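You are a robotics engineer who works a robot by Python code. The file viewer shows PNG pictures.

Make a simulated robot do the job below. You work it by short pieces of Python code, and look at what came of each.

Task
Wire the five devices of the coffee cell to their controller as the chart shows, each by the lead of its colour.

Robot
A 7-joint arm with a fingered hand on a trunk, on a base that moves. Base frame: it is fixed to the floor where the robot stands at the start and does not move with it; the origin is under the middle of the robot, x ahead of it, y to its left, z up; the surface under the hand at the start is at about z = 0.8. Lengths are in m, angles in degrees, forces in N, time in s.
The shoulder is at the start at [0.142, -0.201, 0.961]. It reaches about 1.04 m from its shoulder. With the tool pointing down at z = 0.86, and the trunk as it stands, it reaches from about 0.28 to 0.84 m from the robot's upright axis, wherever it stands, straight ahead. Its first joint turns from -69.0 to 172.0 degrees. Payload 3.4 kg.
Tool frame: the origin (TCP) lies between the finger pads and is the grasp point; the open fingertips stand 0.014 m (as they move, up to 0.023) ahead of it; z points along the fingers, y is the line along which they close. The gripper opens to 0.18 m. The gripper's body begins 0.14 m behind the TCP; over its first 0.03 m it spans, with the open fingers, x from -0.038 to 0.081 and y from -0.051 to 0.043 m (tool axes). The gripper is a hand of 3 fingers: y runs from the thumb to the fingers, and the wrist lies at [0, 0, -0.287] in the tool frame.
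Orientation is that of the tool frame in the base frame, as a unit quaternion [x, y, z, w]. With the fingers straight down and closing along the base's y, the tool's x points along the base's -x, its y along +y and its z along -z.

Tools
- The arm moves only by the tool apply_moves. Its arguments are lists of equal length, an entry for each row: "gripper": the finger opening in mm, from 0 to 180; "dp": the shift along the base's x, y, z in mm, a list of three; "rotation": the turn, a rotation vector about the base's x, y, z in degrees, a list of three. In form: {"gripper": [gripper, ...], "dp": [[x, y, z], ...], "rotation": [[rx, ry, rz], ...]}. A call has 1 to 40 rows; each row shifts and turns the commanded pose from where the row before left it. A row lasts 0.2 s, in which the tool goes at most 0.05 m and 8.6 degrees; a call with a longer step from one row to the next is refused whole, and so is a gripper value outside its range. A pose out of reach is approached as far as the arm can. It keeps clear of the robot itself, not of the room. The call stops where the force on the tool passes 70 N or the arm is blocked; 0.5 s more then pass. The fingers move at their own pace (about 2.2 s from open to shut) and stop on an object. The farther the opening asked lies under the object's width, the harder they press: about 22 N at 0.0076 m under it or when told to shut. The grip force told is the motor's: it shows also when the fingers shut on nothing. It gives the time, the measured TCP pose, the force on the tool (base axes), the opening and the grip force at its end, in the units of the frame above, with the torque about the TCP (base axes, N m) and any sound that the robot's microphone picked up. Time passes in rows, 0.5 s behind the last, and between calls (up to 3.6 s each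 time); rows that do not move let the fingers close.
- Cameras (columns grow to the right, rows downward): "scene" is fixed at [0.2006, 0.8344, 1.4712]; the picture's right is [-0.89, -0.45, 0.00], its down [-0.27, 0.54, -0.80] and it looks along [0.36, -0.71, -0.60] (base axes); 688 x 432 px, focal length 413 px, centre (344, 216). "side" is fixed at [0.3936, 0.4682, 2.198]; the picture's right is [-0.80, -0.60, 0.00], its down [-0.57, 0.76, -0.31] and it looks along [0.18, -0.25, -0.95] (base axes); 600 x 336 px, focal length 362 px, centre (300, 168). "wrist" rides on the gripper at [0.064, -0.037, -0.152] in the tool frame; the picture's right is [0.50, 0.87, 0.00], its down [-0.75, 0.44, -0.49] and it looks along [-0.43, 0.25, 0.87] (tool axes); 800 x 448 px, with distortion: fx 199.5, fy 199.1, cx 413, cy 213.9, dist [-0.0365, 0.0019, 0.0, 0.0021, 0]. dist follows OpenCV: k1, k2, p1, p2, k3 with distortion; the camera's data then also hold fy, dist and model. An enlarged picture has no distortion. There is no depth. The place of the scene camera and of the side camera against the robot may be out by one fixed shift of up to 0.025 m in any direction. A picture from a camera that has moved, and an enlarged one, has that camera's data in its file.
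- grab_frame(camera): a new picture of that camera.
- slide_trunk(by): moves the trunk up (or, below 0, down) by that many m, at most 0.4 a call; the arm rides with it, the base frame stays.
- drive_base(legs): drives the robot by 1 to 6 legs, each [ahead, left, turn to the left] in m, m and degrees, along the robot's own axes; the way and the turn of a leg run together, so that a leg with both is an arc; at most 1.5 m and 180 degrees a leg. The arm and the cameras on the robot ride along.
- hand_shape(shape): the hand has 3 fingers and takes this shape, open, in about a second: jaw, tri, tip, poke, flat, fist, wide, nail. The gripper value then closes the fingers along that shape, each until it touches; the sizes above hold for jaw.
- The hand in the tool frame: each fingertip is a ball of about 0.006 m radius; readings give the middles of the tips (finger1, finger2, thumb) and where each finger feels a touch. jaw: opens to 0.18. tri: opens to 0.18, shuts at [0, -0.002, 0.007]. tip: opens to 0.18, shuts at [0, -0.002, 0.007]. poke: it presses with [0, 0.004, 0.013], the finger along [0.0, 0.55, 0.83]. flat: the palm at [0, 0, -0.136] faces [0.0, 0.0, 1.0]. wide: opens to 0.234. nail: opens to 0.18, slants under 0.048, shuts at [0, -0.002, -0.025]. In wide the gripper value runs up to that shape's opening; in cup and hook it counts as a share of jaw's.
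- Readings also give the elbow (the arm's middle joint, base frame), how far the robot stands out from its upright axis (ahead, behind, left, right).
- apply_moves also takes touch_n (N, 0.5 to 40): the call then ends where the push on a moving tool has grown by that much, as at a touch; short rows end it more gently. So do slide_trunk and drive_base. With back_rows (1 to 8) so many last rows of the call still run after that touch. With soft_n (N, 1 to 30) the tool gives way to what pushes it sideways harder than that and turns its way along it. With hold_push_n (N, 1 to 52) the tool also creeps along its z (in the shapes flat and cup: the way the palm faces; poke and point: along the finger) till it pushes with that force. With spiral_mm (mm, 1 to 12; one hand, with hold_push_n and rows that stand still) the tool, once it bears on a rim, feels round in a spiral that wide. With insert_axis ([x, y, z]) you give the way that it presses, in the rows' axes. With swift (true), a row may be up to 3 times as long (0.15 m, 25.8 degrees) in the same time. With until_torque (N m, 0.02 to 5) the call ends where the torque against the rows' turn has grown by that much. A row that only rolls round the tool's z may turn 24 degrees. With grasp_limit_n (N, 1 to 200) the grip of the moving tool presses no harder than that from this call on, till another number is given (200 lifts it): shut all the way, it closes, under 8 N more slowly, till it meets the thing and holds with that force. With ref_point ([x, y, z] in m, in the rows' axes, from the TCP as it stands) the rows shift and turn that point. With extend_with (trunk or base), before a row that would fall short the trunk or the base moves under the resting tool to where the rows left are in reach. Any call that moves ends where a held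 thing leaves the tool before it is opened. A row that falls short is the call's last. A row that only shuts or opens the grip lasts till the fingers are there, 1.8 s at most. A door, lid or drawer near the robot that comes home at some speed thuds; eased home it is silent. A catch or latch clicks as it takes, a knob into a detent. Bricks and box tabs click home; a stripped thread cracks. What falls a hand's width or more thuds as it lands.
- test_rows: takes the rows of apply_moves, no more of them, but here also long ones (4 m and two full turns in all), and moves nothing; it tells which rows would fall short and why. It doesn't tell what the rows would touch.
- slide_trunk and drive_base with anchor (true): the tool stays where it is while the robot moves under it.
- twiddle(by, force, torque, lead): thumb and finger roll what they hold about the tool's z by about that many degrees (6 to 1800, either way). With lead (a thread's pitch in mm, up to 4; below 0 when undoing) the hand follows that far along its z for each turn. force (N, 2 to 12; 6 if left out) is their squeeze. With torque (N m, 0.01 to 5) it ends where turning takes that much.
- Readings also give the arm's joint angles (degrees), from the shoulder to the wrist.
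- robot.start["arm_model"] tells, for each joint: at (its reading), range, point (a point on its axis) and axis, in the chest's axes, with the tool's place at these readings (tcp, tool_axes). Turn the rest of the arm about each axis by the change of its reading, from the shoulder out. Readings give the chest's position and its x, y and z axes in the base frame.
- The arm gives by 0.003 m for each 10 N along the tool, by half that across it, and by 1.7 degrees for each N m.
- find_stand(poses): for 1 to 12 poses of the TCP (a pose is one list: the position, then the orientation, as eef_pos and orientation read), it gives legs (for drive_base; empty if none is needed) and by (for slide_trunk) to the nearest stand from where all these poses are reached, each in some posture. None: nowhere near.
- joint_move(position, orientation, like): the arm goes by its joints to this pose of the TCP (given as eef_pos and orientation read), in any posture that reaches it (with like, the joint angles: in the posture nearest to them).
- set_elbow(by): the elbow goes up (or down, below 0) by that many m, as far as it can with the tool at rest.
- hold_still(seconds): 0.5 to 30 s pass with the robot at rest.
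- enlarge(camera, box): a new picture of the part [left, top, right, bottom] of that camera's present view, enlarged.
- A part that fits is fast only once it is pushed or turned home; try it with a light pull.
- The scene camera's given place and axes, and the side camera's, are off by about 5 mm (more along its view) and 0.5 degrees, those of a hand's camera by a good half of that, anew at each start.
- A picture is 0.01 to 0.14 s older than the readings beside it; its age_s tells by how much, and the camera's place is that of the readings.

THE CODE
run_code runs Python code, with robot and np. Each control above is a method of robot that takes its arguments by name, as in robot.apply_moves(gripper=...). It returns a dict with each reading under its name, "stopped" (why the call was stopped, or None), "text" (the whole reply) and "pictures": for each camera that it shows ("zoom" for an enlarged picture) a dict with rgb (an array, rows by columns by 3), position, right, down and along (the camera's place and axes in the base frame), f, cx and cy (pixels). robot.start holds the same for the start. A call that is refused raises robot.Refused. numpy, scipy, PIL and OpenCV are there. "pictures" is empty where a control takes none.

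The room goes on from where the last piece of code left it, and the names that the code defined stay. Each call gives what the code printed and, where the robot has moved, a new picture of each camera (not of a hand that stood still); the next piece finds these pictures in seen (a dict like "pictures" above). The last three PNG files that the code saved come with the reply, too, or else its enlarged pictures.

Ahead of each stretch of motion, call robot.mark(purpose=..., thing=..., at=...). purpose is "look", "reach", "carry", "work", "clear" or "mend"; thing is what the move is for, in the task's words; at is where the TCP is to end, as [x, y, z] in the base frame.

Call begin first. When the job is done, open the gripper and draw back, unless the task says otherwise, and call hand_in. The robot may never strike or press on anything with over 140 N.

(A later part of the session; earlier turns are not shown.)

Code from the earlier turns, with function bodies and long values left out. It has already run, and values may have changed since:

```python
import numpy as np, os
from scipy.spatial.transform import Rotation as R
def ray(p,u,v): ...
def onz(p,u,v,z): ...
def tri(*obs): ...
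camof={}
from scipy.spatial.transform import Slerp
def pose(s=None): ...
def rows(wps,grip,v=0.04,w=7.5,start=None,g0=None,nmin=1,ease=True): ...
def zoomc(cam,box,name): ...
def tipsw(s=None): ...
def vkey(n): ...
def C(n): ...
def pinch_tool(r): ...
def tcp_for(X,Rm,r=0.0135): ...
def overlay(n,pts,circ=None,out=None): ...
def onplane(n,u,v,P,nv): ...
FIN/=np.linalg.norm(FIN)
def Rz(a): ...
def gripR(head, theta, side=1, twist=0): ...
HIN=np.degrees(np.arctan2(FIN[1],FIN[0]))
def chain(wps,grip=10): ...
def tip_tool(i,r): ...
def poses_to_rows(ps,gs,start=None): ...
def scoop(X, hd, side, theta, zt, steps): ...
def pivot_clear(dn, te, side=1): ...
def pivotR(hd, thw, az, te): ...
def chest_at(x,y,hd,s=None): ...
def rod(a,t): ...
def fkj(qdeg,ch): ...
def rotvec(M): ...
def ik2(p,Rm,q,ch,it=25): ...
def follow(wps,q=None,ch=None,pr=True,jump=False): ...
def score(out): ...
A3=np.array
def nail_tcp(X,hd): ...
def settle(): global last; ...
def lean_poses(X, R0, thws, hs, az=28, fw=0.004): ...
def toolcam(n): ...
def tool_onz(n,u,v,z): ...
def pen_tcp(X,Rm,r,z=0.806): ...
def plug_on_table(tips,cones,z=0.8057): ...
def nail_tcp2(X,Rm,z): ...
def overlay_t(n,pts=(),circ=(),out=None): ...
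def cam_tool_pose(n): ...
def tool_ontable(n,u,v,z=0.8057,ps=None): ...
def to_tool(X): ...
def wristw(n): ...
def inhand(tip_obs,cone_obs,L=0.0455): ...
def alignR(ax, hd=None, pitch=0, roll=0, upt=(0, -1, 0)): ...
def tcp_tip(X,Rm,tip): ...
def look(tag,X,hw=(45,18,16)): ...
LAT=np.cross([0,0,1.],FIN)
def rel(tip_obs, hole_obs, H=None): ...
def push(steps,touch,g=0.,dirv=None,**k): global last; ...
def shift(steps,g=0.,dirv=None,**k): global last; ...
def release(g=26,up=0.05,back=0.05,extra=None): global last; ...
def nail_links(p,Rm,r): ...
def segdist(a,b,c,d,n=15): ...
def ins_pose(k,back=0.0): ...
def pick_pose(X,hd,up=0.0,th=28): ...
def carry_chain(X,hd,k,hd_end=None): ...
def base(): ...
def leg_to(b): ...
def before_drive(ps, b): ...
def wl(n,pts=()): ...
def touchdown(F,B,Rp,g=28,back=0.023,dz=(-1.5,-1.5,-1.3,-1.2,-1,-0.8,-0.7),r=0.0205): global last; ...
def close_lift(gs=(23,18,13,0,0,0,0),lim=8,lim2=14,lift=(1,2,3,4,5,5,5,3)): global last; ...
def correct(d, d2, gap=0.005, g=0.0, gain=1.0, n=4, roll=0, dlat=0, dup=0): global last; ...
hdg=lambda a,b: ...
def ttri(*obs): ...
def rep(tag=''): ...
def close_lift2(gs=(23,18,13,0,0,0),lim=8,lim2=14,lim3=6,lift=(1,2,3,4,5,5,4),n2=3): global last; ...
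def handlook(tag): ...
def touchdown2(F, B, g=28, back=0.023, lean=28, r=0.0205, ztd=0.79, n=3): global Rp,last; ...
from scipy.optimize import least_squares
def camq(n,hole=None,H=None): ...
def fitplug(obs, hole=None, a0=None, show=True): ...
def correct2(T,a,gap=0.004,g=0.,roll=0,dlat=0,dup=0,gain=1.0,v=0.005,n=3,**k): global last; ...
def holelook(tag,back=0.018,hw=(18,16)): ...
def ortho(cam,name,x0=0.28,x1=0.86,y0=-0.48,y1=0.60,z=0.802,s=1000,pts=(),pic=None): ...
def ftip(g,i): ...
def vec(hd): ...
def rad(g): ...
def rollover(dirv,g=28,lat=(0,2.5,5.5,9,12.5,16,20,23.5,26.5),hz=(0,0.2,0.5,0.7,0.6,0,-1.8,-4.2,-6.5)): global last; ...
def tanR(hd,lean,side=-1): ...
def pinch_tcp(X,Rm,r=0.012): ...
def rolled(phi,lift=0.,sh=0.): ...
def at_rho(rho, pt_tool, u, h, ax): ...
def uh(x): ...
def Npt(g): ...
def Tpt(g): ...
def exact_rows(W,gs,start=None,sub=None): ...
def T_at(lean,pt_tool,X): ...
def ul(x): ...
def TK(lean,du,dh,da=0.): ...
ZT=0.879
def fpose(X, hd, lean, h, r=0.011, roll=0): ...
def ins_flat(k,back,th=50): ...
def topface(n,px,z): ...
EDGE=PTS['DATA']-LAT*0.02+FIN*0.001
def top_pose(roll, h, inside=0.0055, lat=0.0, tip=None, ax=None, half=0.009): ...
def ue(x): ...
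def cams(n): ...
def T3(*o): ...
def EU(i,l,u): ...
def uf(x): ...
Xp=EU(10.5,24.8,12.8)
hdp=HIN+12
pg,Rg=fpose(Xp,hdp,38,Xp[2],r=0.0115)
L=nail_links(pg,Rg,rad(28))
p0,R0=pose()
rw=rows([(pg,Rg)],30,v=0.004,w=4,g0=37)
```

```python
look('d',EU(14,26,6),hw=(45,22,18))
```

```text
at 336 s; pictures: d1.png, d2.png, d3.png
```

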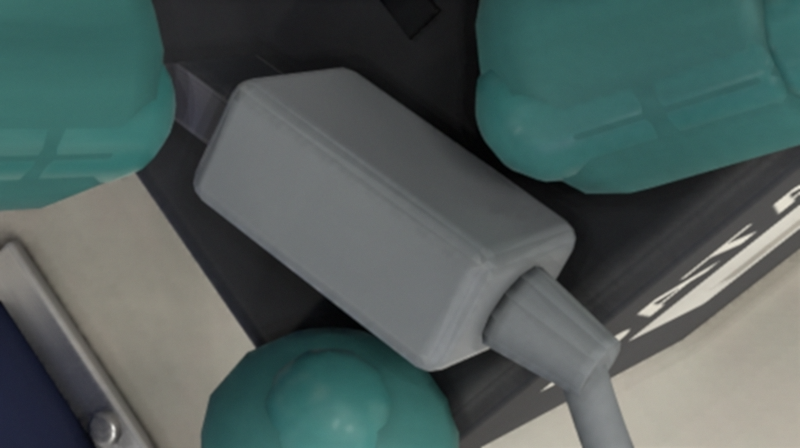

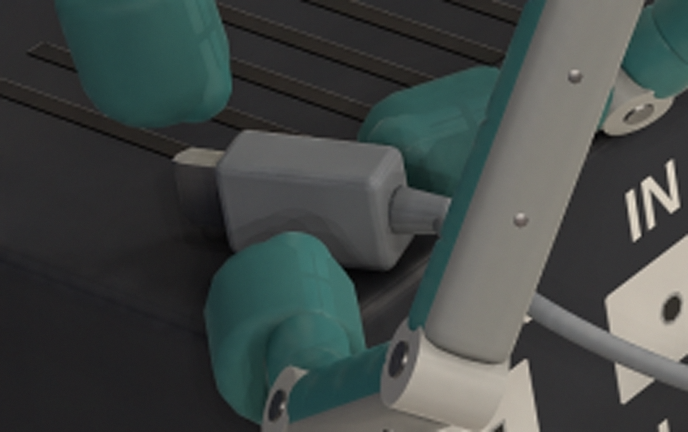

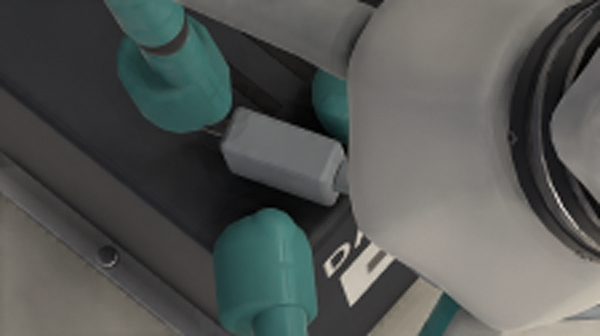

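```python
def boxfit(obs,x0,W=18.,show=True):
    # obs: (pic,u,v,(x,y,z) mm in plug frame: x from body rear, y thin way, z wide way); x0=(X,hd,pitch,roll)
    names=sorted(set(o[0] for o in obs)); cm={n:cams(n) for n in names}; others=[n for n in names if camof[n]!='wrist']
    R0=R.from_euler('ZYX',[x0[1],-x0[2],x0[3]],degrees=True).as_matrix()
    def un(x): return x0[0]+x[:3]/1000,R.from_rotvec(x[3:6]).as_matrix()@R0
    def res(x):
        X,Q=un(x); r=[]
        for n,u,v,m in obs:
            o,d=ray(cm[n],u,v); P=X+Q@A3(m,float)/1000
            if n in others: P=P+x[6+3*others.index(n):9+3*others.index(n)]/1000
            r+=list(((P-o)-d*((P-o)@d))*1000)
        return np.r_[r,x[6:]*0.25]
    s=least_squares(res,np.zeros(6+3*len(others))); X,Q=un(s.x)
    e=R.from_matrix(Q).as_euler('ZYX',degrees=True)
    if show: print('rear',uf(X),X.round(4),'yaw',round(e[0]-HIN,1),'pitch',round(-e[1],1),'roll',round(e[2],1),'rms',np.sqrt(np.mean(s.fun**2)).round(2),'cam shifts',s.x[6:].round(1))
    return X,Q
def cor(f,l,t,W=18.,c=0.5): return ((27-c) if f else c,(5.1-c)*l,(W/2-c)*t)
obs=[('d1',195,186,cor(1,1,1)),('d1',243,82,cor(1,-1,1)),('d1',345,69,cor(1,-1,-1)),('d1',430,370,cor(0,1,1)),('d1',487,258,cor(0,-1,1)),('d1',575,235,cor(0,-1,-1)),
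('d2',240,131,cor(1,-1,1)),('d2',220,165,cor(1,1,1)),('d2',230,245,cor(1,1,-1)),('d2',402,147,cor(0,-1,1)),('d2',378,185,cor(0,1,1)),('d2',388,270,cor(0,1,-1)),
('d3',238,106,cor(1,-1,1)),('d3',222,142,cor(1,1,1)),('d3',338,140,cor(0,-1,1)),('d3',322,178,cor(0,1,1)),('d3',330,206,cor(0,1,-1))]
Xb,Qb=boxfit(obs,(EU(4,23,6),HIN+14,0,0))
for t in tipsw(): print((Qb.T@(t-Xb)*1000).round(1))
```

```text
rear [1.8, 19.6, 8.3] [0.8063 0.1844 0.8873] yaw 18.8 pitch 1.6 roll 0.8 rms 0.45 cam shifts [3.  3.5 0.2 3.3 3.4 0.7]
[  4.2 -15.6   1.1]
[ 9.  20.3  0.8]
[31.7  0.4 20.3]
at 336 s; pictures: none, as the robot has not moved
```

```python
Xp=Xb+Qb@A3([6.5,0,6])/1000; hdp=HIN+17
pg,Rg=fpose(Xp,hdp,38,Xp[2],r=0.0115)
p0,R0=pose(); d=(pg-p0)*1000; rv=R.from_matrix(Rg@R0.T).as_rotvec(degrees=True); print(d.round(1),rv.round(1))
gs=[29.,24.,19.,13.,0.,0.,0.]
last=robot.apply_moves(gripper=gs,dp=[list(d/2)]*2+[[0,0,0]]*5,rotation=[list(rv/2)]*2+[[0,0,0]]*5,grasp_limit_n=6.5); rep('pinched')
print([uf(t) for t in tipsw()])
```

```text
[-2.8 -1.2  2.4] [ 0.3 -0.2  5. ]
pinched None [0.8336, 0.1914, 0.8791] [0.1, 0.0, -1.5] ['clock: 338.1', 'opening: 0.0137', 'grasp_force: 6.8', 'fingertips: [[0.0099, 0.0047, -0.026], [-0.0111, 0.0049, -0.0263], [-0.0002, -0.0095, -0.0275]]', 'touch: [[0.0059, 0.0057, -0.023], [-0.0057, 0.0064, -0.0225], [0.0004, -0.0095, -0.0194]]']
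[[12.8, 12.4, 17.6], [6.3, 32.4, 17.8], [19.7, 25.1, 27.6]]
at 338 s; pictures: scene, wrist, side
```

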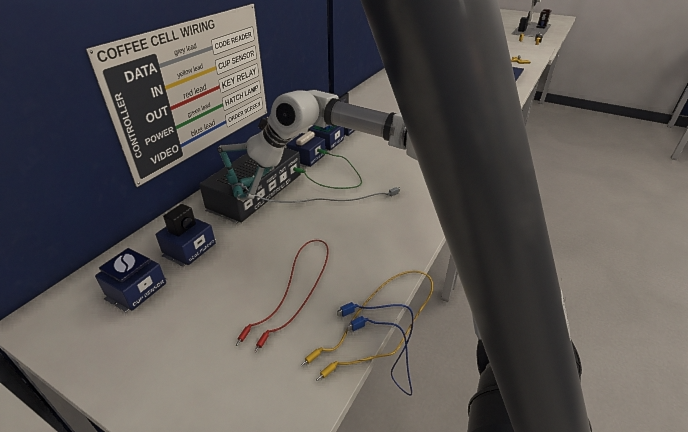

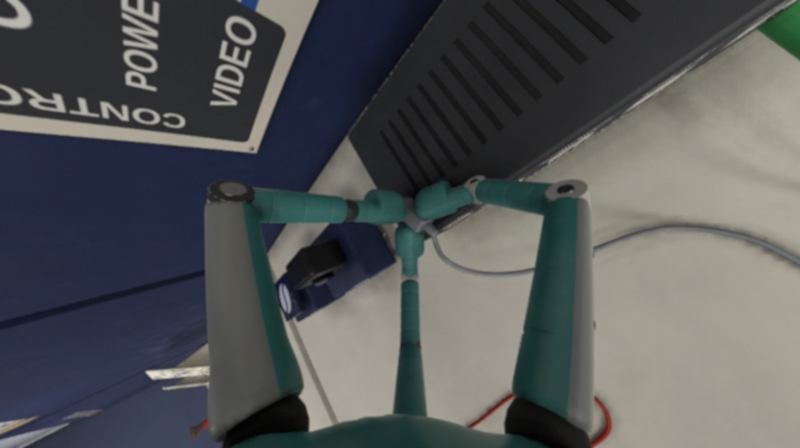

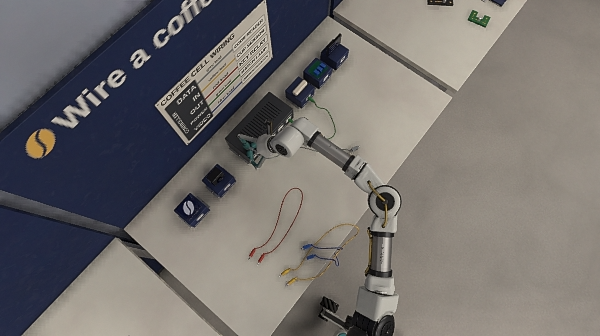

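```python
look('d',EU(10,24,8),hw=(45,22,18))
```

```text
at 338 s; pictures: d1.png, d2.png, d3.png
```

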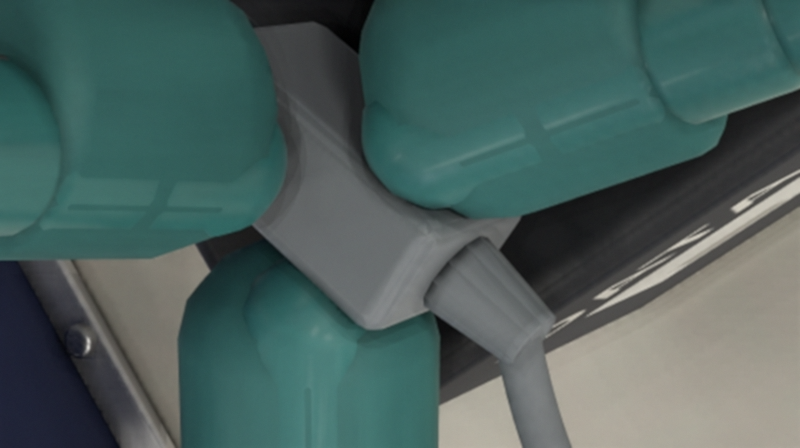

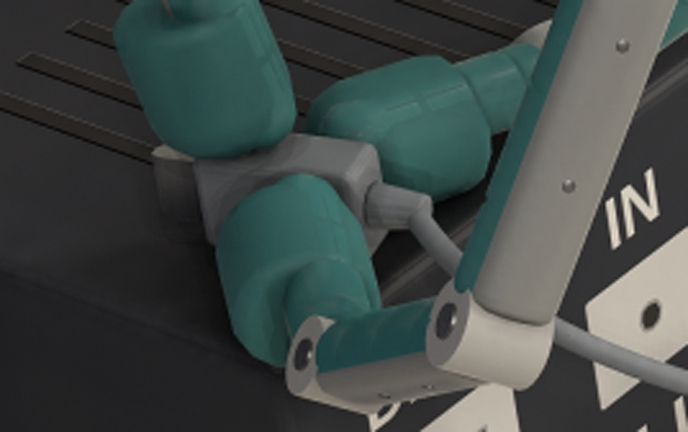

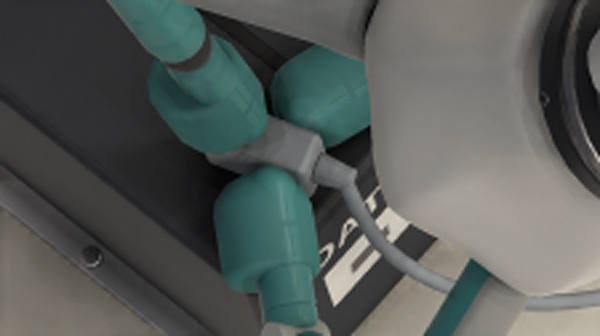

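```python
obs=[('d1',372,329,cor(0,1,1)),('d1',425,222,cor(0,-1,1)),('d1',522,217,cor(0,-1,-1)),('d1',318,23,cor(1,-1,-1)),
('d2',372,141,cor(0,-1,1)),('d2',350,182,cor(0,1,1)),('d2',197,167,cor(1,1,1)),('d2',208,243,cor(1,1,-1)),
('d3',320,135,cor(0,-1,1)),('d3',300,175,cor(0,1,1)),('d3',310,196,cor(0,1,-1)),('d3',208,154,cor(1,1,1))]
Xb2,Qb2=boxfit(obs,(Xb,HIN+17,0,0))
p0,R0=pose()
for t in tipsw(): print((Qb2.T@(t-Xb2)*1000).round(1))
print(last.get('touch'))
for t in last['touch']: print('touch',(Qb2.T@(p0+R0@A3(t)-Xb2)*1000).round(1))
print('edge',uf(tool_ontable('d1',441,402,ZT-0.001)),uf(tool_ontable('d1',800,150,ZT-0.001)))
```

```text
rear [5.1, 20.2, 10.2] [0.8096 0.1848 0.8892] yaw 21.7 pitch 0.4 roll -3.4 rms 0.72 cam shifts [ 1.9  2.   0.2  0.8  2.6 -0.6]
[  4.4 -10.5   6.8]
[ 5.7 10.4  8.2]
[15.4 -1.9 17.2]
[[0.0059, 0.0057, -0.023], [-0.0057, 0.0064, -0.0225], [0.0004, -0.0095, -0.0194]]
touch [ 5.7 -6.4  4.1]
touch [6.4 5.2 4. ]
touch [20.3 -2.5 10.8]
edge [-3.7, 36.3, -1.0] [-2.5, -7.3, -1.0]
at 338 s; pictures: none, as the robot has not moved
```

```python
p0,R0=pose()
Qn=R.from_euler('ZYX',[HIN+19,0,0],degrees=True).as_matrix()
Pv=Xb2+Qn@A3([5.5,5.1,-9])/1000; print('pivot',uf(Pv))
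pv_t=R0.T@(Pv-p0)
def lean_pose(i,l,u,yaw,roll):
    Q=R.from_euler('ZYX',[HIN+yaw,0,-roll],degrees=True).as_matrix(); Rr=Q@Qn.T@R0
    return EU(i,l,u)-Rr@pv_t,Rr
W=[lean_pose(7,18,2.5,12,8),lean_pose(5.5,8,2.2,4,21),lean_pose(5,4,1.2,0,27)]
for a,b in W:
    L=nail_links(a,b,rad(13)); print([uf(L[i,0]) for i in range(3)],uf(L[1,1]))
rw=rows(W,0,v=0.005,w=5); print(len(rw['dp']),robot.test_rows(**rw)['text'][:60])
rw['gripper']+=[0.]*3; rw['dp']+=[[0,0,-0.8]]*3; rw['rotation']+=[[0,0,0]]*3
robot.mark(purpose="carry",thing="grey lead's plug, laid flat on the controller's top for a new grip",at=[float(x) for x in W[-1][0]])
last=robot.apply_moves(**rw,touch_n=2.5); rep('leaned')
p1,R1=pose(); print('pivot',uf(p1+R1@pv_t),[uf(t) for t in tipsw()])
```

```text
pivot [8.6, 26.8, 1.2]
[[8.5, 4.3, 19.2], [4.7, 25.5, 16.3], [20.9, 19.0, 29.4]] [-20.7, 51.1, 10.0]
[[4.8, -1.7, 21.6], [4.1, 18.6, 13.9], [18.9, 13.2, 28.8]] [-17.4, 45.4, 0.9]
[[3.6, -3.5, 21.5], [4.3, 15.8, 11.7], [18.8, 11.0, 27.2]] [-15.2, 42.5, -4.2]
9 every row is in reach
fingertips at the last pose, as now be
leaned stopped in row 10: the force on the tool changed by as much as was asked; the commanded pose now lies on the row's line, as far along as the tool got [0.8275, 0.165, 0.8825] [-0.9, -0.2, 0.4] ['clock: 340.6', 'opening: 0.0137', 'grasp_force: 6.6', 'fingertips: [[0.0099, 0.0047, -0.026], [-0.011, 0.0051, -0.0278], [-0.0002, -0.0095, -0.0275]]', 'touch: [[0.0056, 0.0044, -0.0258], [-0.0132, 0.0083, -0.0248], -]']
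pivot [4.3, 6.3, 2.1] [[3.7, -0.5, 23.3], [2.5, 19.0, 15.6], [14.0, 12.8, 28.3]]
at 341 s; pictures: scene, wrist, side
```

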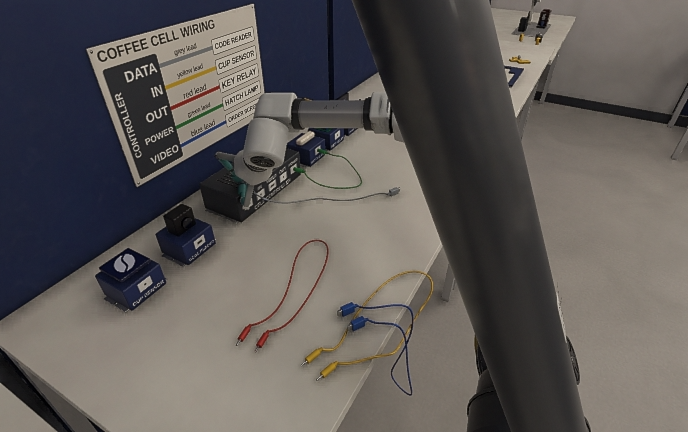

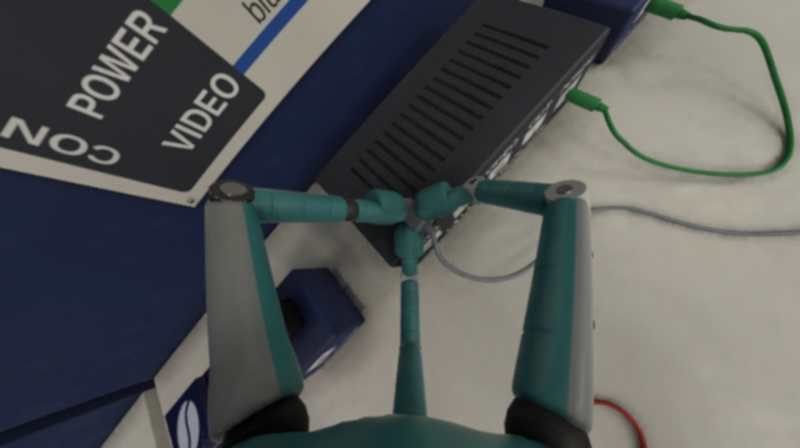

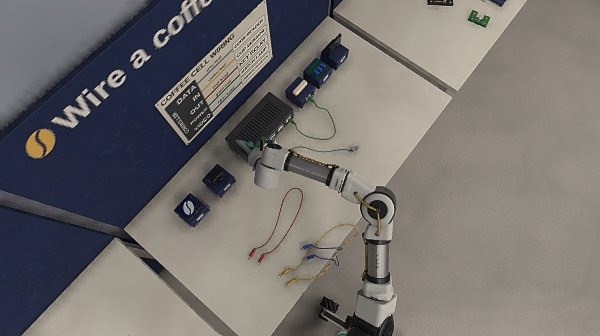

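```python
look('d',EU(8,6,8),hw=(50,22,18))
```

```text
at 341 s; pictures: d1.png, d2.png, d3.png
```

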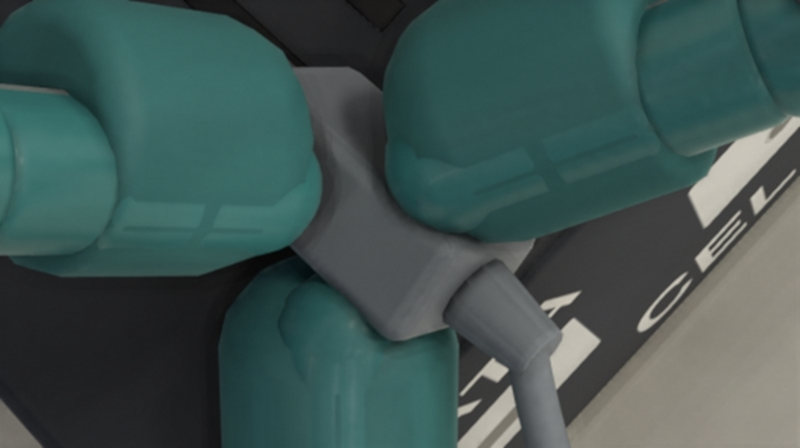

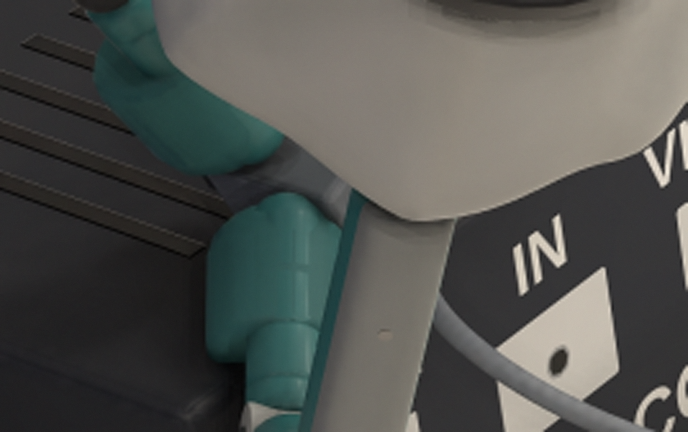

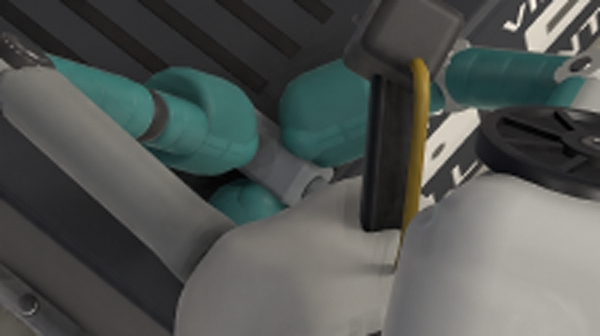

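```python
p0,R0=pose()
print('contact',uf(p0+R0@A3([-0.021,0.011,-0.0235])),'roll',np.degrees(np.arcsin(R0[2,0])))
def flop_rows(u_f1,push_mm=11.,g0=13.,roll_end=2.):
    p0,R0=pose(); rl=np.degrees(np.arcsin(R0[2,0]))
    f1w=p0+R0@ftip(g0,0); i0,l0,u0=uf(f1w)
    gs=[g0+4*k for k in range(1,7)]; gs+=[gs[-1]]
    lat=A3([0.08,0.22,0.4,0.6,0.8,0.95,1])*push_mm; fz=[0.55,1,1,1,1,1,1]; fu=[0.35,0.62,0.78,0.88,0.95,1,1]
    W=[]
    for g,l,a,b in zip(gs,lat,fz,fu):
        Rr=R.from_rotvec(FIN*np.radians((rl-roll_end)*b)).as_matrix()@R0
        W.append((EU(i0+0.5*a,l0+l,u0+(u_f1-u0)*a)-Rr@ftip(g,0),Rr))
        L=nail_links(W[-1][0],Rr,rad(g)); print(g,[uf(L[i,0]) for i in range(3)],'joints',uf(L[0,1]),uf(L[1,1]))
    return exact_rows(W,gs),W
L=nail_links(p0,R0,rad(13)); print('now',[uf(L[i,0]) for i in range(3)],uf(L[1,1]))
rw,W=flop_rows(18.5)
```

```text
contact [0.7, 25.2, 5.0] roll 24.598649573330043
now [[3.1, -2.1, 22.1], [3.4, 17.7, 13.0], [17.9, 12.6, 28.3]] [-16.8, 44.5, -1.8]
17.0 [[3.4, -1.2, 20.3], [3.7, 23.2, 12.9], [20.8, 14.8, 29.9]] joints [-17.4, -30.7, 26.6] [-16.5, 51.8, 1.9]
21.0 [[3.6, 0.3, 18.8], [4.0, 29.1, 13.4], [23.6, 17.4, 31.8]] joints [-17.2, -29.7, 22.0] [-16.2, 58.7, 5.5]
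25.0 [[3.6, 2.2, 18.8], [4.0, 35.2, 14.8], [26.2, 20.6, 34.7]] joints [-17.2, -27.9, 20.1] [-16.2, 65.2, 8.7]
29.0 [[3.6, 4.4, 18.8], [4.1, 41.1, 15.8], [28.7, 24.1, 37.2]] joints [-17.2, -25.8, 18.9] [-16.2, 71.3, 10.9]
33.0 [[3.6, 6.6, 18.8], [4.1, 46.5, 16.6], [30.8, 27.4, 39.4]] joints [-17.2, -23.6, 18.1] [-16.1, 76.8, 12.6]
37.0 [[3.6, 8.3, 18.8], [4.1, 51.3, 17.3], [32.9, 30.3, 41.4]] joints [-17.2, -21.9, 17.5] [-16.1, 81.7, 13.9]
37.0 [[3.6, 8.8, 18.8], [4.1, 51.8, 17.3], [32.9, 30.8, 41.4]] joints [-17.2, -21.3, 17.5] [-16.1, 82.3, 13.9]
at 341 s; pictures: none, as the robot has not moved
```

```python
last=robot.apply_moves(**rw,touch_n=5); rep('laid'); print([uf(t) for t in tipsw()])
```

```text
laid None [0.8341, 0.1923, 0.8848] [0.2, -0.4, -0.6] ['clock: 342.6', 'opening: 0.0364', 'grasp_force: 0.1', 'fingertips: [[0.0219, 0.0133, -0.0237], [-0.0205, 0.012, -0.0245], [-0.0006, -0.0248, -0.0246]]']
[[3.8, 7.5, 16.7], [4.8, 49.9, 16.7], [33.2, 30.5, 40.5]]
at 343 s; pictures: scene, wrist, side
```

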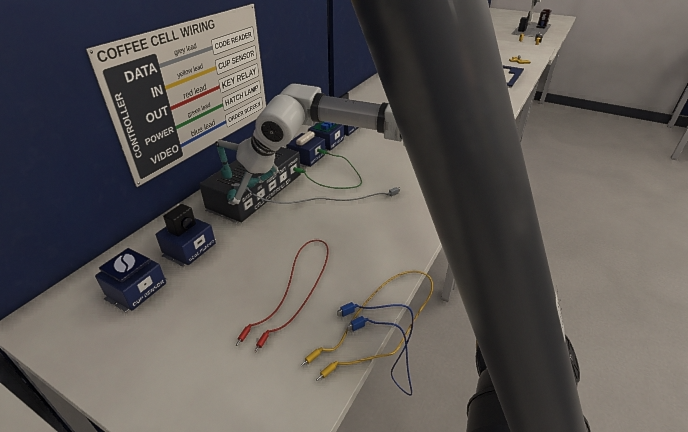

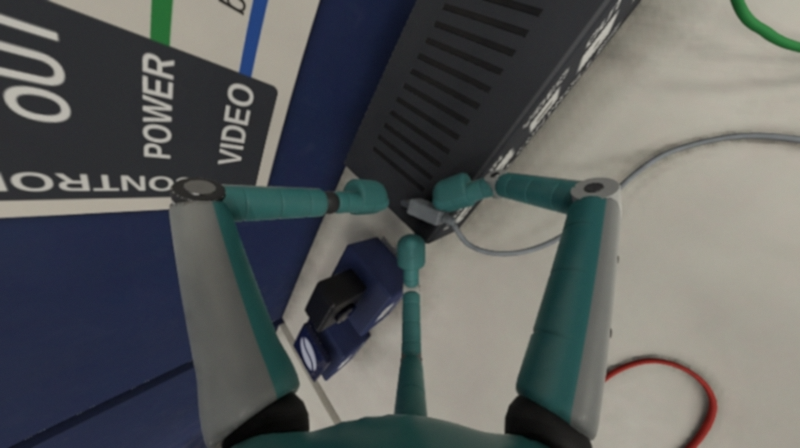

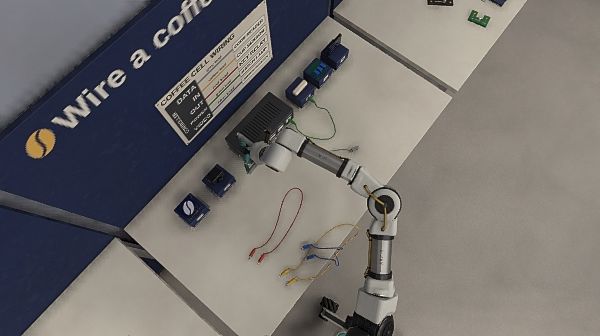

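```python
look('d',EU(10,18,5),hw=(60,24,20))
```

```text
at 343 s; pictures: d1.png, d2.png, d3.png
```

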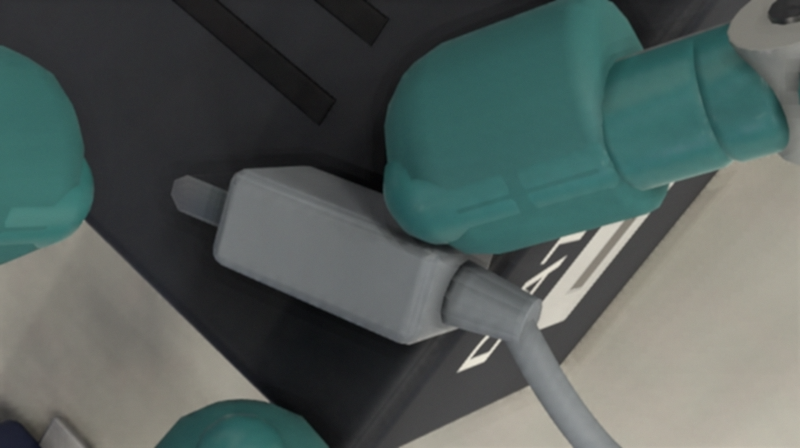

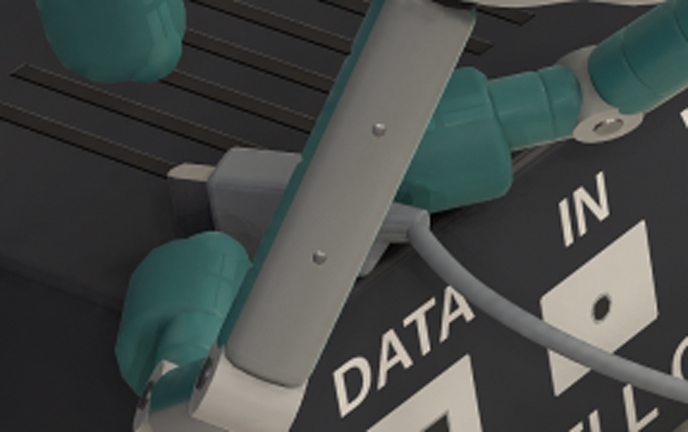

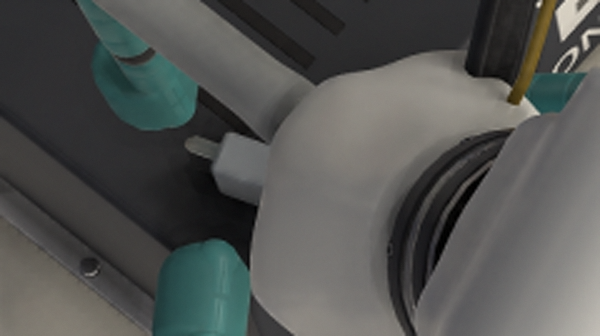

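```python
obs=[('d1',215,258,cor(1,1,1)),('d1',236,174,cor(1,-1,1)),('d1',308,167,cor(1,-1,-1)),('d1',408,343,cor(0,1,1)),('d1',432,255,cor(0,-1,1)),
('d2',226,150,cor(1,-1,1)),('d2',209,182,cor(1,1,1)),('d2',368,274,cor(0,1,-1)),
('d3',228,133,cor(1,-1,1)),('d3',213,168,cor(1,1,1)),('d3',222,192,cor(1,1,-1))]
Xb,Qb=boxfit(obs,(EU(2,18,8),HIN+14,0,0))
for t in tipsw(): print((Qb.T@(t-Xb)*1000).round(1))
ce=T3(('d1',524,320),('d2',420,226)); print((Qb.T@(ce-Xb)*1000).round(1))
zoomc('wrist',[380,100,800,335],'e1'); zoomc('scene',[210,160,410,285],'e2'); zoomc('side',[230,110,370,190],'e3')
```

```text
rear [-0.6, 18.2, 8.3] [0.8039 0.1831 0.8873] yaw 19.2 pitch 0.1 roll -2.1 rms 0.41 cam shifts [ 2.2  2.8 -0.4  1.3  3.4 -0.1]
[  0.6 -11.9   8. ]
[15.5 27.8  9.4]
[36.  -0.7 32.1]
[-7.9, 16.9, 7.0] [1.5, 1.5]
[-7.4  1.2 -1.2]
at 343 s; pictures: e1.png, e2.png, e3.png
```

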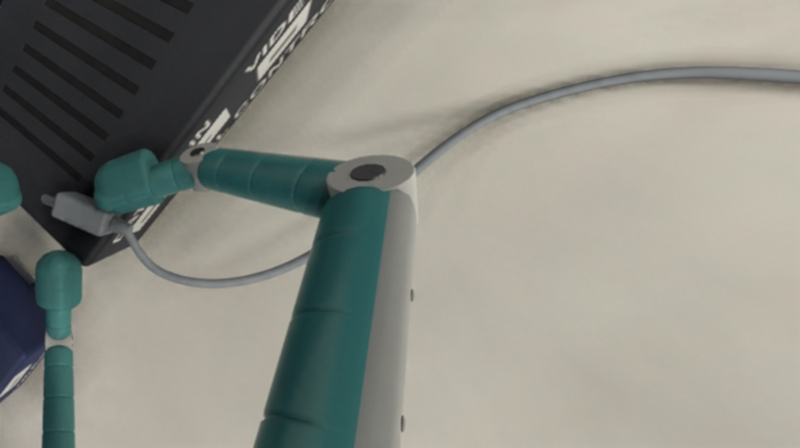

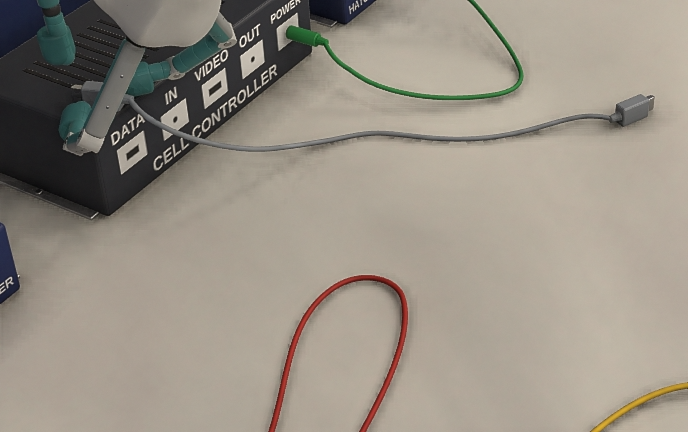

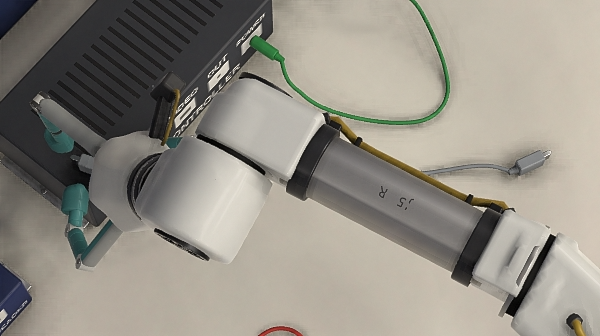

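```python
ps=[(128,98),(140,112),(160,127),(190,141),(225,148),(260,149),(300,143),(340,136),(375,134),(420,136),(470,138),(520,133),(570,122),(612,117)]
pw=np.array([(127,232),(140,255),(160,273),(190,282),(220,284),(260,276),(305,260),(360,215),(420,165),(460,135),(500,113),(560,94),(620,80),(690,74),(760,74),(798,76)],float)
from scipy.interpolate import PchipInterpolator as PI
t=np.arange(len(pw)); pwf=PI(t,pw)(np.linspace(0,len(pw)-1,400))
cw=cams('e1'); cs=cams('e2')
for u,v in ps:
    best=min(((tri((cs,u,v),(cw,a,b)),a,b) for a,b in pwf[::2]),key=lambda z:z[0][1][0]+ (100 if not 0.79<z[0][0][2]<0.9 else 0))
    print((u,v),best[0][0].round(3),best[0][1],onz(cs,u,v,0.802).round(3))
ortho('scene','o1',x0=0.4,x1=0.9,y0=-0.25,y1=0.45)
```

```text
(128, 98) [0.797 0.183 0.888] [2.5, 2.5] [0.891 0.086 0.802]
(140, 112) [0.787 0.188 0.882] [0.1, 0.1] [0.869 0.098 0.802]
(160, 127) [0.769 0.19  0.876] [0.0, 0.0] [0.842 0.108 0.802]
(190, 141) [0.75  0.181 0.864] [0.1, 0.1] [0.808 0.113 0.802]
(225, 148) [0.735 0.161 0.85 ] [0.1, 0.1] [0.778 0.108 0.802]
(260, 149) [0.726 0.13  0.832] [0.1, 0.1] [0.752 0.096 0.802]
(300, 143) [0.719 0.087 0.813] [0.2, 0.2] [0.728 0.074 0.802]
(340, 136) [0.704 0.051 0.802] [0.2, 0.2] [0.705 0.051 0.802]
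(375, 134) [0.684 0.031 0.798] [0.0, 0.0] [0.681 0.036 0.802]
(420, 136) [0.655 0.013 0.792] [3.2, 3.2] [0.647 0.021 0.802]
(470, 138) [0.659 0.054 0.791] [69.3, 69.3] [0.61  0.005 0.802]
(520, 133) [0.641 0.045 0.792] [89.0, 89.0] [ 0.577 -0.02   0.802]
(570, 122) [0.624 0.026 0.791] [106.0, 106.0] [ 0.548 -0.053  0.802]
(612, 117) [0.608 0.017 0.792] [121.5, 121.5] [ 0.52  -0.076  0.802]
at 343 s; pictures: o1.png
```

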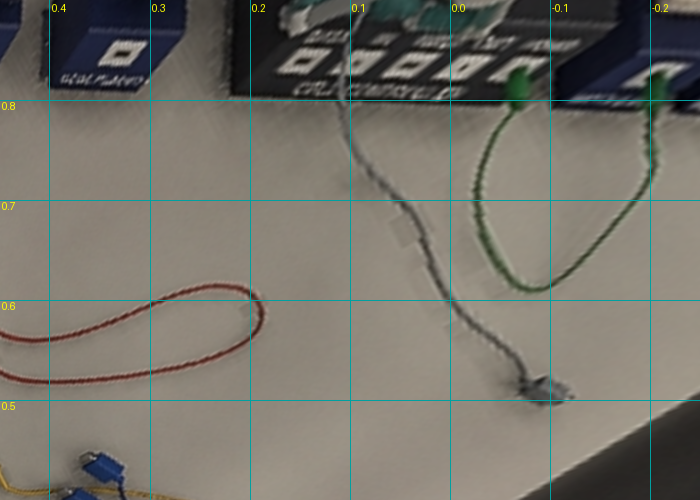

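```python
Xp=Xb+Qb@A3([5.5,0,6.0])/1000; hdp=HIN+17
pg,Rg=fpose(Xp,hdp,42,Xp[2],r=0.0115)
p0,R0=pose()
rw=rows([(p0+(pg-p0)*0.55-LAT*0.003,R.from_rotvec(0.5*R.from_matrix(Rg@R0.T).as_rotvec()).as_matrix()@R0),(pg,Rg)],29,v=0.005,w=6,nmin=4)
n=len(rw['dp']); rw['gripper']=([37.,37.,33.,29.]+[29.]*10)[:n]
print(n,np.round(rw['dp'],1))
L=nail_links(pg,Rg,rad(29)); print([(Qb.T@(L[i,0]-Xb)*1000).round(1) for i in range(3)],uf(L[0,0]),uf(L[0,1]))
for g in (24.,19.,13.,0.,0.): rw['gripper'].append(g); rw['dp'].append([0,0,0]); rw['rotation'].append([0,0,0])
Qn=R.from_euler('ZYX',[HIN+18,0,0],degrees=True).as_matrix(); Pv=Xb+Qn@A3([5.5,5.1,-9])/1000
R0g=Rg; pv_t=Rg.T@(Pv-pg)
def lean_pose(i,l,u,yaw,roll):
    Q=R.from_euler('ZYX',[HIN+yaw,0,-roll],degrees=True).as_matrix(); Rr=Q@Qn.T@R0g
    return EU(i,l,u)-Rr@pv_t,Rr
W=[lean_pose(5,15,8,14,2),lean_pose(4,-50,12,6,10),lean_pose(5,-112,8,0,19),lean_pose(5,-120,2.5,0,20)]
print(robot.test_rows(**chain([(pg,Rg)]+W,0))['text'][:200]); follow([(pg,Rg)]+W)
print([uf(x) for x in nail_links(*W[-1],rad(13))[1]])
```

```text
6 [[-0.5 -1.1 -0.6]
 [-1.  -1.9 -1.3]
 [-1.2 -1.1 -1.6]
 [-1.   0.3 -1.4]
 [-0.7  1.  -1. ]
 [-0.3  0.7 -0.4]]
[array([  1.2, -18.1,   2.1]), array([ 2.6, 18.6,  3.4]), array([25.6, -1.4, 24. ])] [6.4, 1.6, 11.0] [-4.2, -33.4, 7.5]
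every row is in reach
fingertips at the last pose, as now bent (base frame): [[0.798, 0.024, 0.9], [0.801, 0.064, 0.886], [0.827, 0.052, 0.918]]
[-20. 112.  42.  68. -62.  51. -18.] err 0.0 margin 32 elbow [0.29 0.1  1.06] wrist [0.64 0.14 1.09]
[-17. 112.  40.  69. -68.  51. -12.] err 0.0 margin 35 elbow [0.29 0.1  1.07] wrist [0.64 0.15 1.1 ]
[-12. 112.  36.  68. -80.  51.  -4.] err 0.0 margin 35 elbow [0.28 0.1  1.08] wrist [0.63 0.14 1.1 ]
[-11. 114.  32.  67. -90.  51.   1.] err 0.0 margin 33 elbow [0.28 0.11 1.08] wrist [0.64 0.13 1.09]
[-11. 113.  32.  66. -91.  50.   0.] err 0.0 margin 34 elbow [0.28 0.1  1.08] wrist [0.64 0.12 1.08]
[[4.8, -109.2, 14.2], [-15.1, -81.6, 0.4], [-54.1, -52.1, 16.3]]
at 343 s; pictures: scene, wrist, side
```

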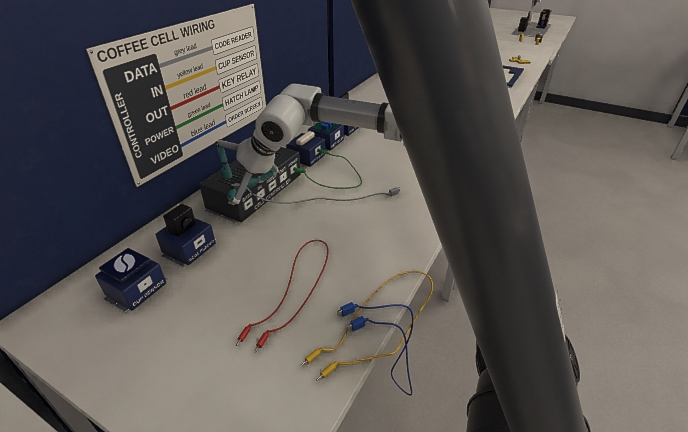

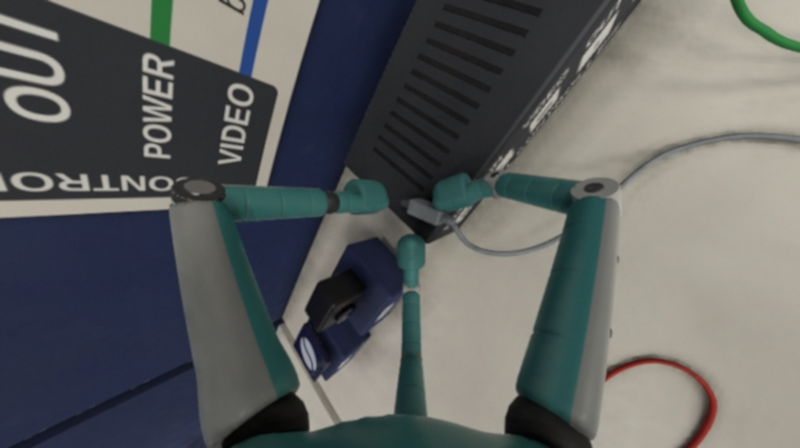

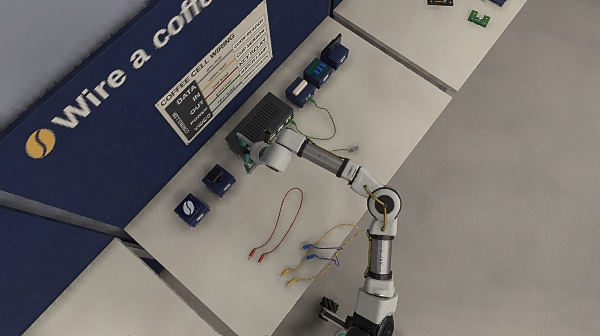

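```python
def pinch_rows(Xp,hd,lean,gs,rend=0.0115,first=None):
    W=[fpose(Xp,hd,lean,Xp[2],r=max(rad(g),rend)) for g in gs]
    return W
p0,R0=pose()
gs=[37.,35.,32.,28.,23.,18.,13.,0.,0.]
W0=pinch_rows(Xp,hdp,42,gs)
sl=Slerp([0,1],R.from_matrix([R0,W0[2][1]]))
W0[0]=(p0+(W0[2][0]-p0)*0.3-LAT*0.001,sl(0.3).as_matrix()); W0[1]=(p0+(W0[2][0]-p0)*0.7-LAT*0.0015,sl(0.7).as_matrix()); gs[1]=37.
for (a,b),g in zip(W0,gs): print(g,[(Qb.T@(x-Xb)*1000).round(1) for x in nail_links(a,b,max(rad(g),.0115))[:2,0]])
robot.mark(purpose="mend",thing="grey lead's plug, which stood up on edge again",at=[float(x) for x in pg])
last=robot.apply_moves(**exact_rows(W0,gs),grasp_limit_n=6.5); rep('pinched')
zoomc('wrist',[370,185,460,250],'e1')
```

```text
37.0 [array([  1. , -15.6,   8. ]), array([11.8, 26.1,  8.5])]
37.0 [array([  2.1, -20. ,   5.9]), array([ 7.7, 22.6,  7.1])]
32.0 [array([  4.8, -19.5,   5.3]), array([ 6.2, 19.5,  6.7])]
28.0 [array([  4.8, -18. ,   5.3]), array([ 6.2, 18. ,  6.7])]
23.0 [array([  4.9, -15.6,   5.4]), array([ 6.1, 15.6,  6.6])]
18.0 [array([  5. , -13.2,   5.5]), array([ 6. , 13.2,  6.5])]
13.0 [array([  5.1, -10.9,   5.6]), array([ 5.9, 10.9,  6.4])]
0.0 [array([ 5.1, -9.9,  5.6]), array([5.9, 9.9, 6.4])]
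0.0 [array([ 5.1, -9.9,  5.6]), array([5.9, 9.9, 6.4])]
pinched None [0.8298, 0.1906, 0.8793] [0.3, 0.0, 0.2] ['clock: 350.4', 'opening: 0.0164', 'grasp_force: 6.7', 'fingertips: [[0.0105, 0.005, -0.0262], [-0.0116, 0.0048, -0.0264], [-0.0004, -0.0122, -0.0282]]', 'touch: [[0.0069, 0.0061, -0.0225], [-0.0059, 0.0059, -0.0221], -]']
at 351 s; pictures: scene, wrist, side, e1.png
```

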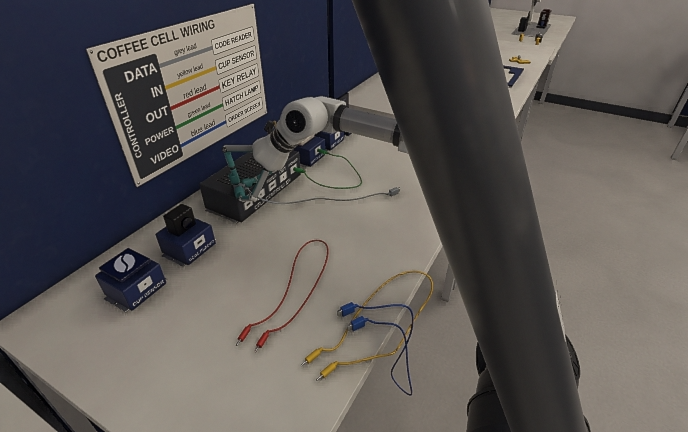

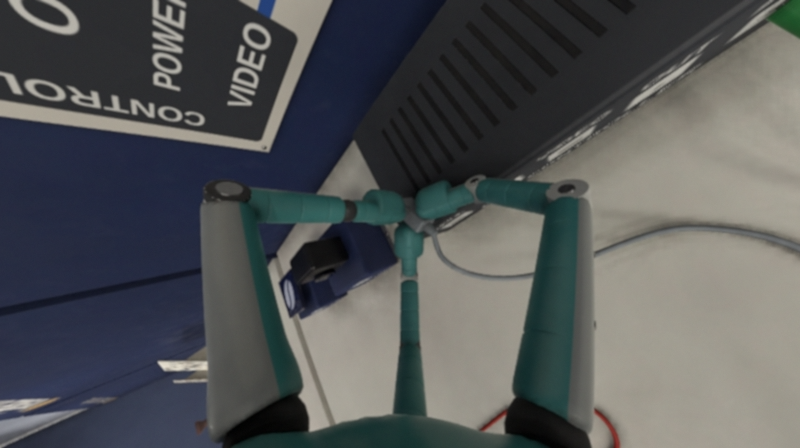

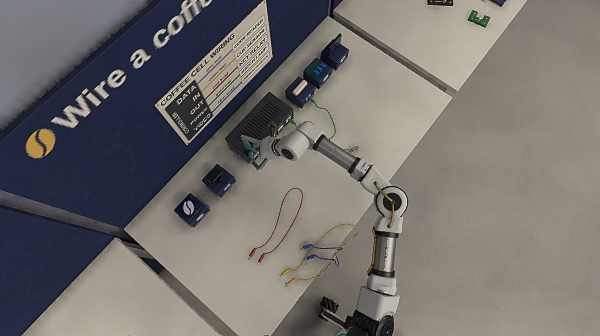

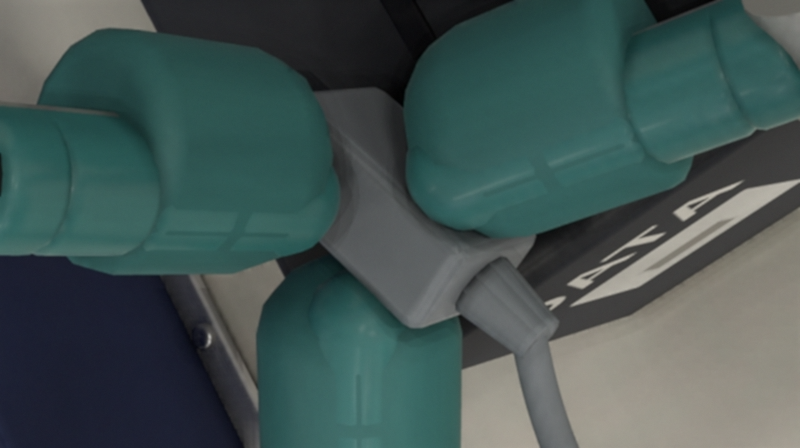

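```python
W=[lean_pose(5,17,8,15,2),lean_pose(4,-50,12,6,10),lean_pose(5,-120,6,0,20)]
robot.mark(purpose="carry",thing="grey lead's plug, laid flat on the controller's top for a new grip",at=[float(x) for x in W[-1][0]])
rw=rows(W,0,v=0.018,w=5); print(len(rw['dp']))
last=robot.apply_moves(**rw); rep('over')
p1,R1=pose(); print('pivot',uf(p1+R1@pv_t),[uf(t) for t in tipsw()])
zoomc('wrist',[380,100,800,335],'e1'); zoomc('scene',[230,150,430,275],'e2'); zoomc('side',[230,110,370,190],'e3')
```

```text
11
over None [0.8252, 0.0406, 0.8863] [0.6, -0.2, -0.5] ['clock: 354.2', 'opening: 0.0164', 'grasp_force: 6.7', 'fingertips: [[0.0105, 0.005, -0.0262], [-0.0116, 0.0048, -0.0264], [-0.0004, -0.0122, -0.0282]]', 'touch: [[0.0062, 0.0052, -0.0213], [-0.0064, 0.0062, -0.0221], -]']
pivot [5.6, -118.4, 5.4] [[5.3, -127.3, 26.0], [5.7, -106.4, 18.8], [17.0, -112.9, 34.6]]
at 356 s; pictures: scene, wrist, side, e1.png, e2.png, e3.png
```

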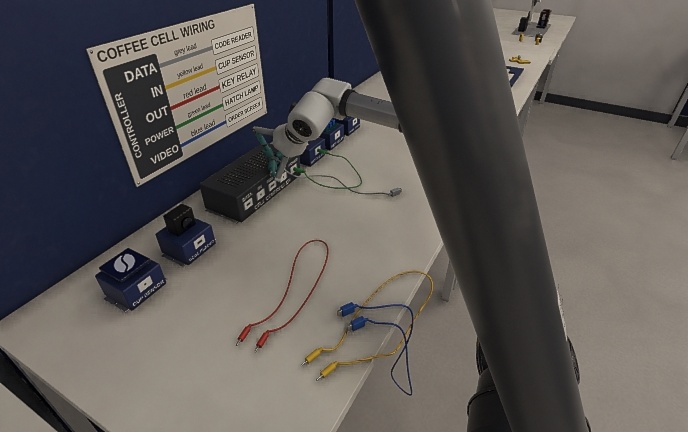

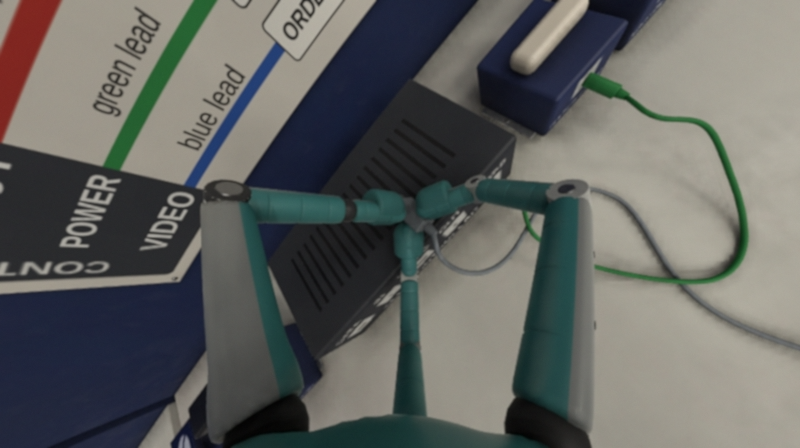

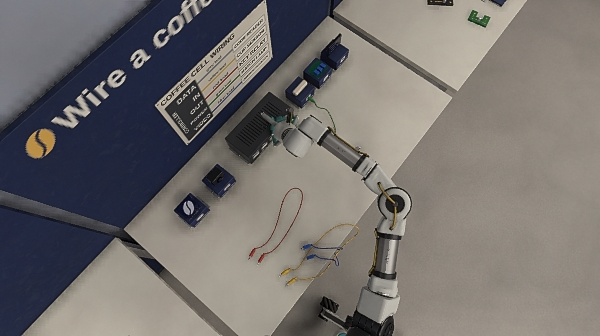

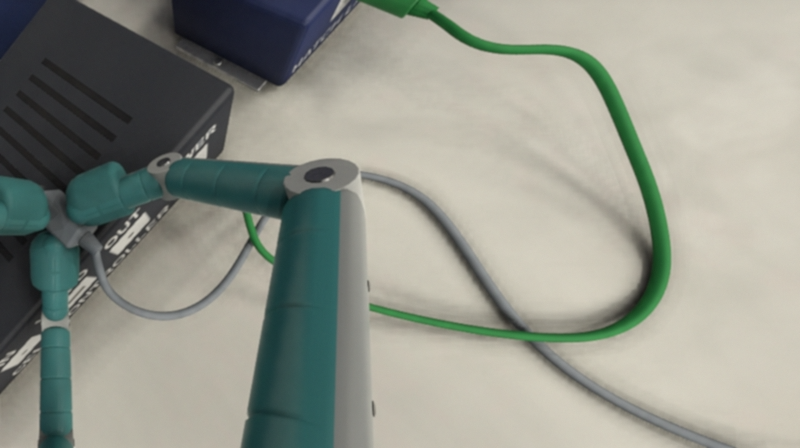

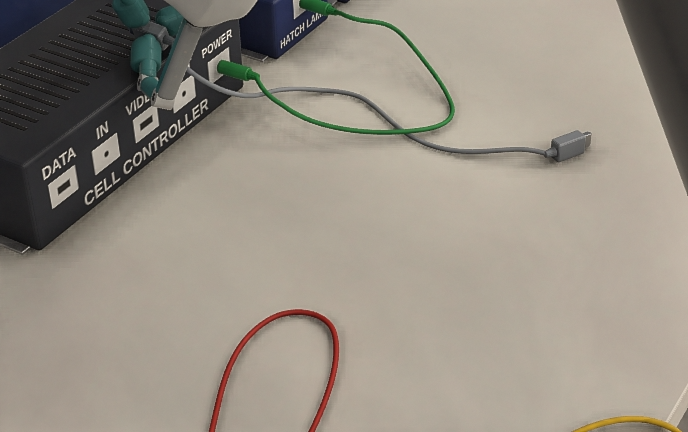

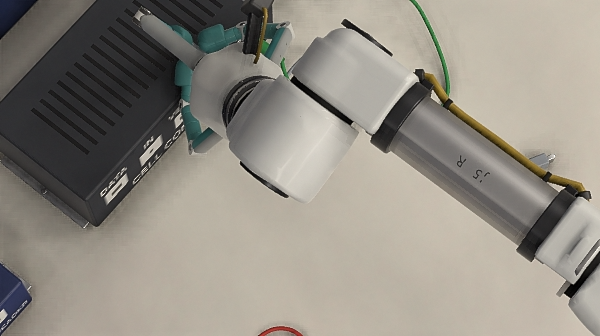

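```python
look('d',EU(10,-118,14),hw=(45,20,18))
```

```text
at 360 s; pictures: d1.png, d2.png, d3.png
```

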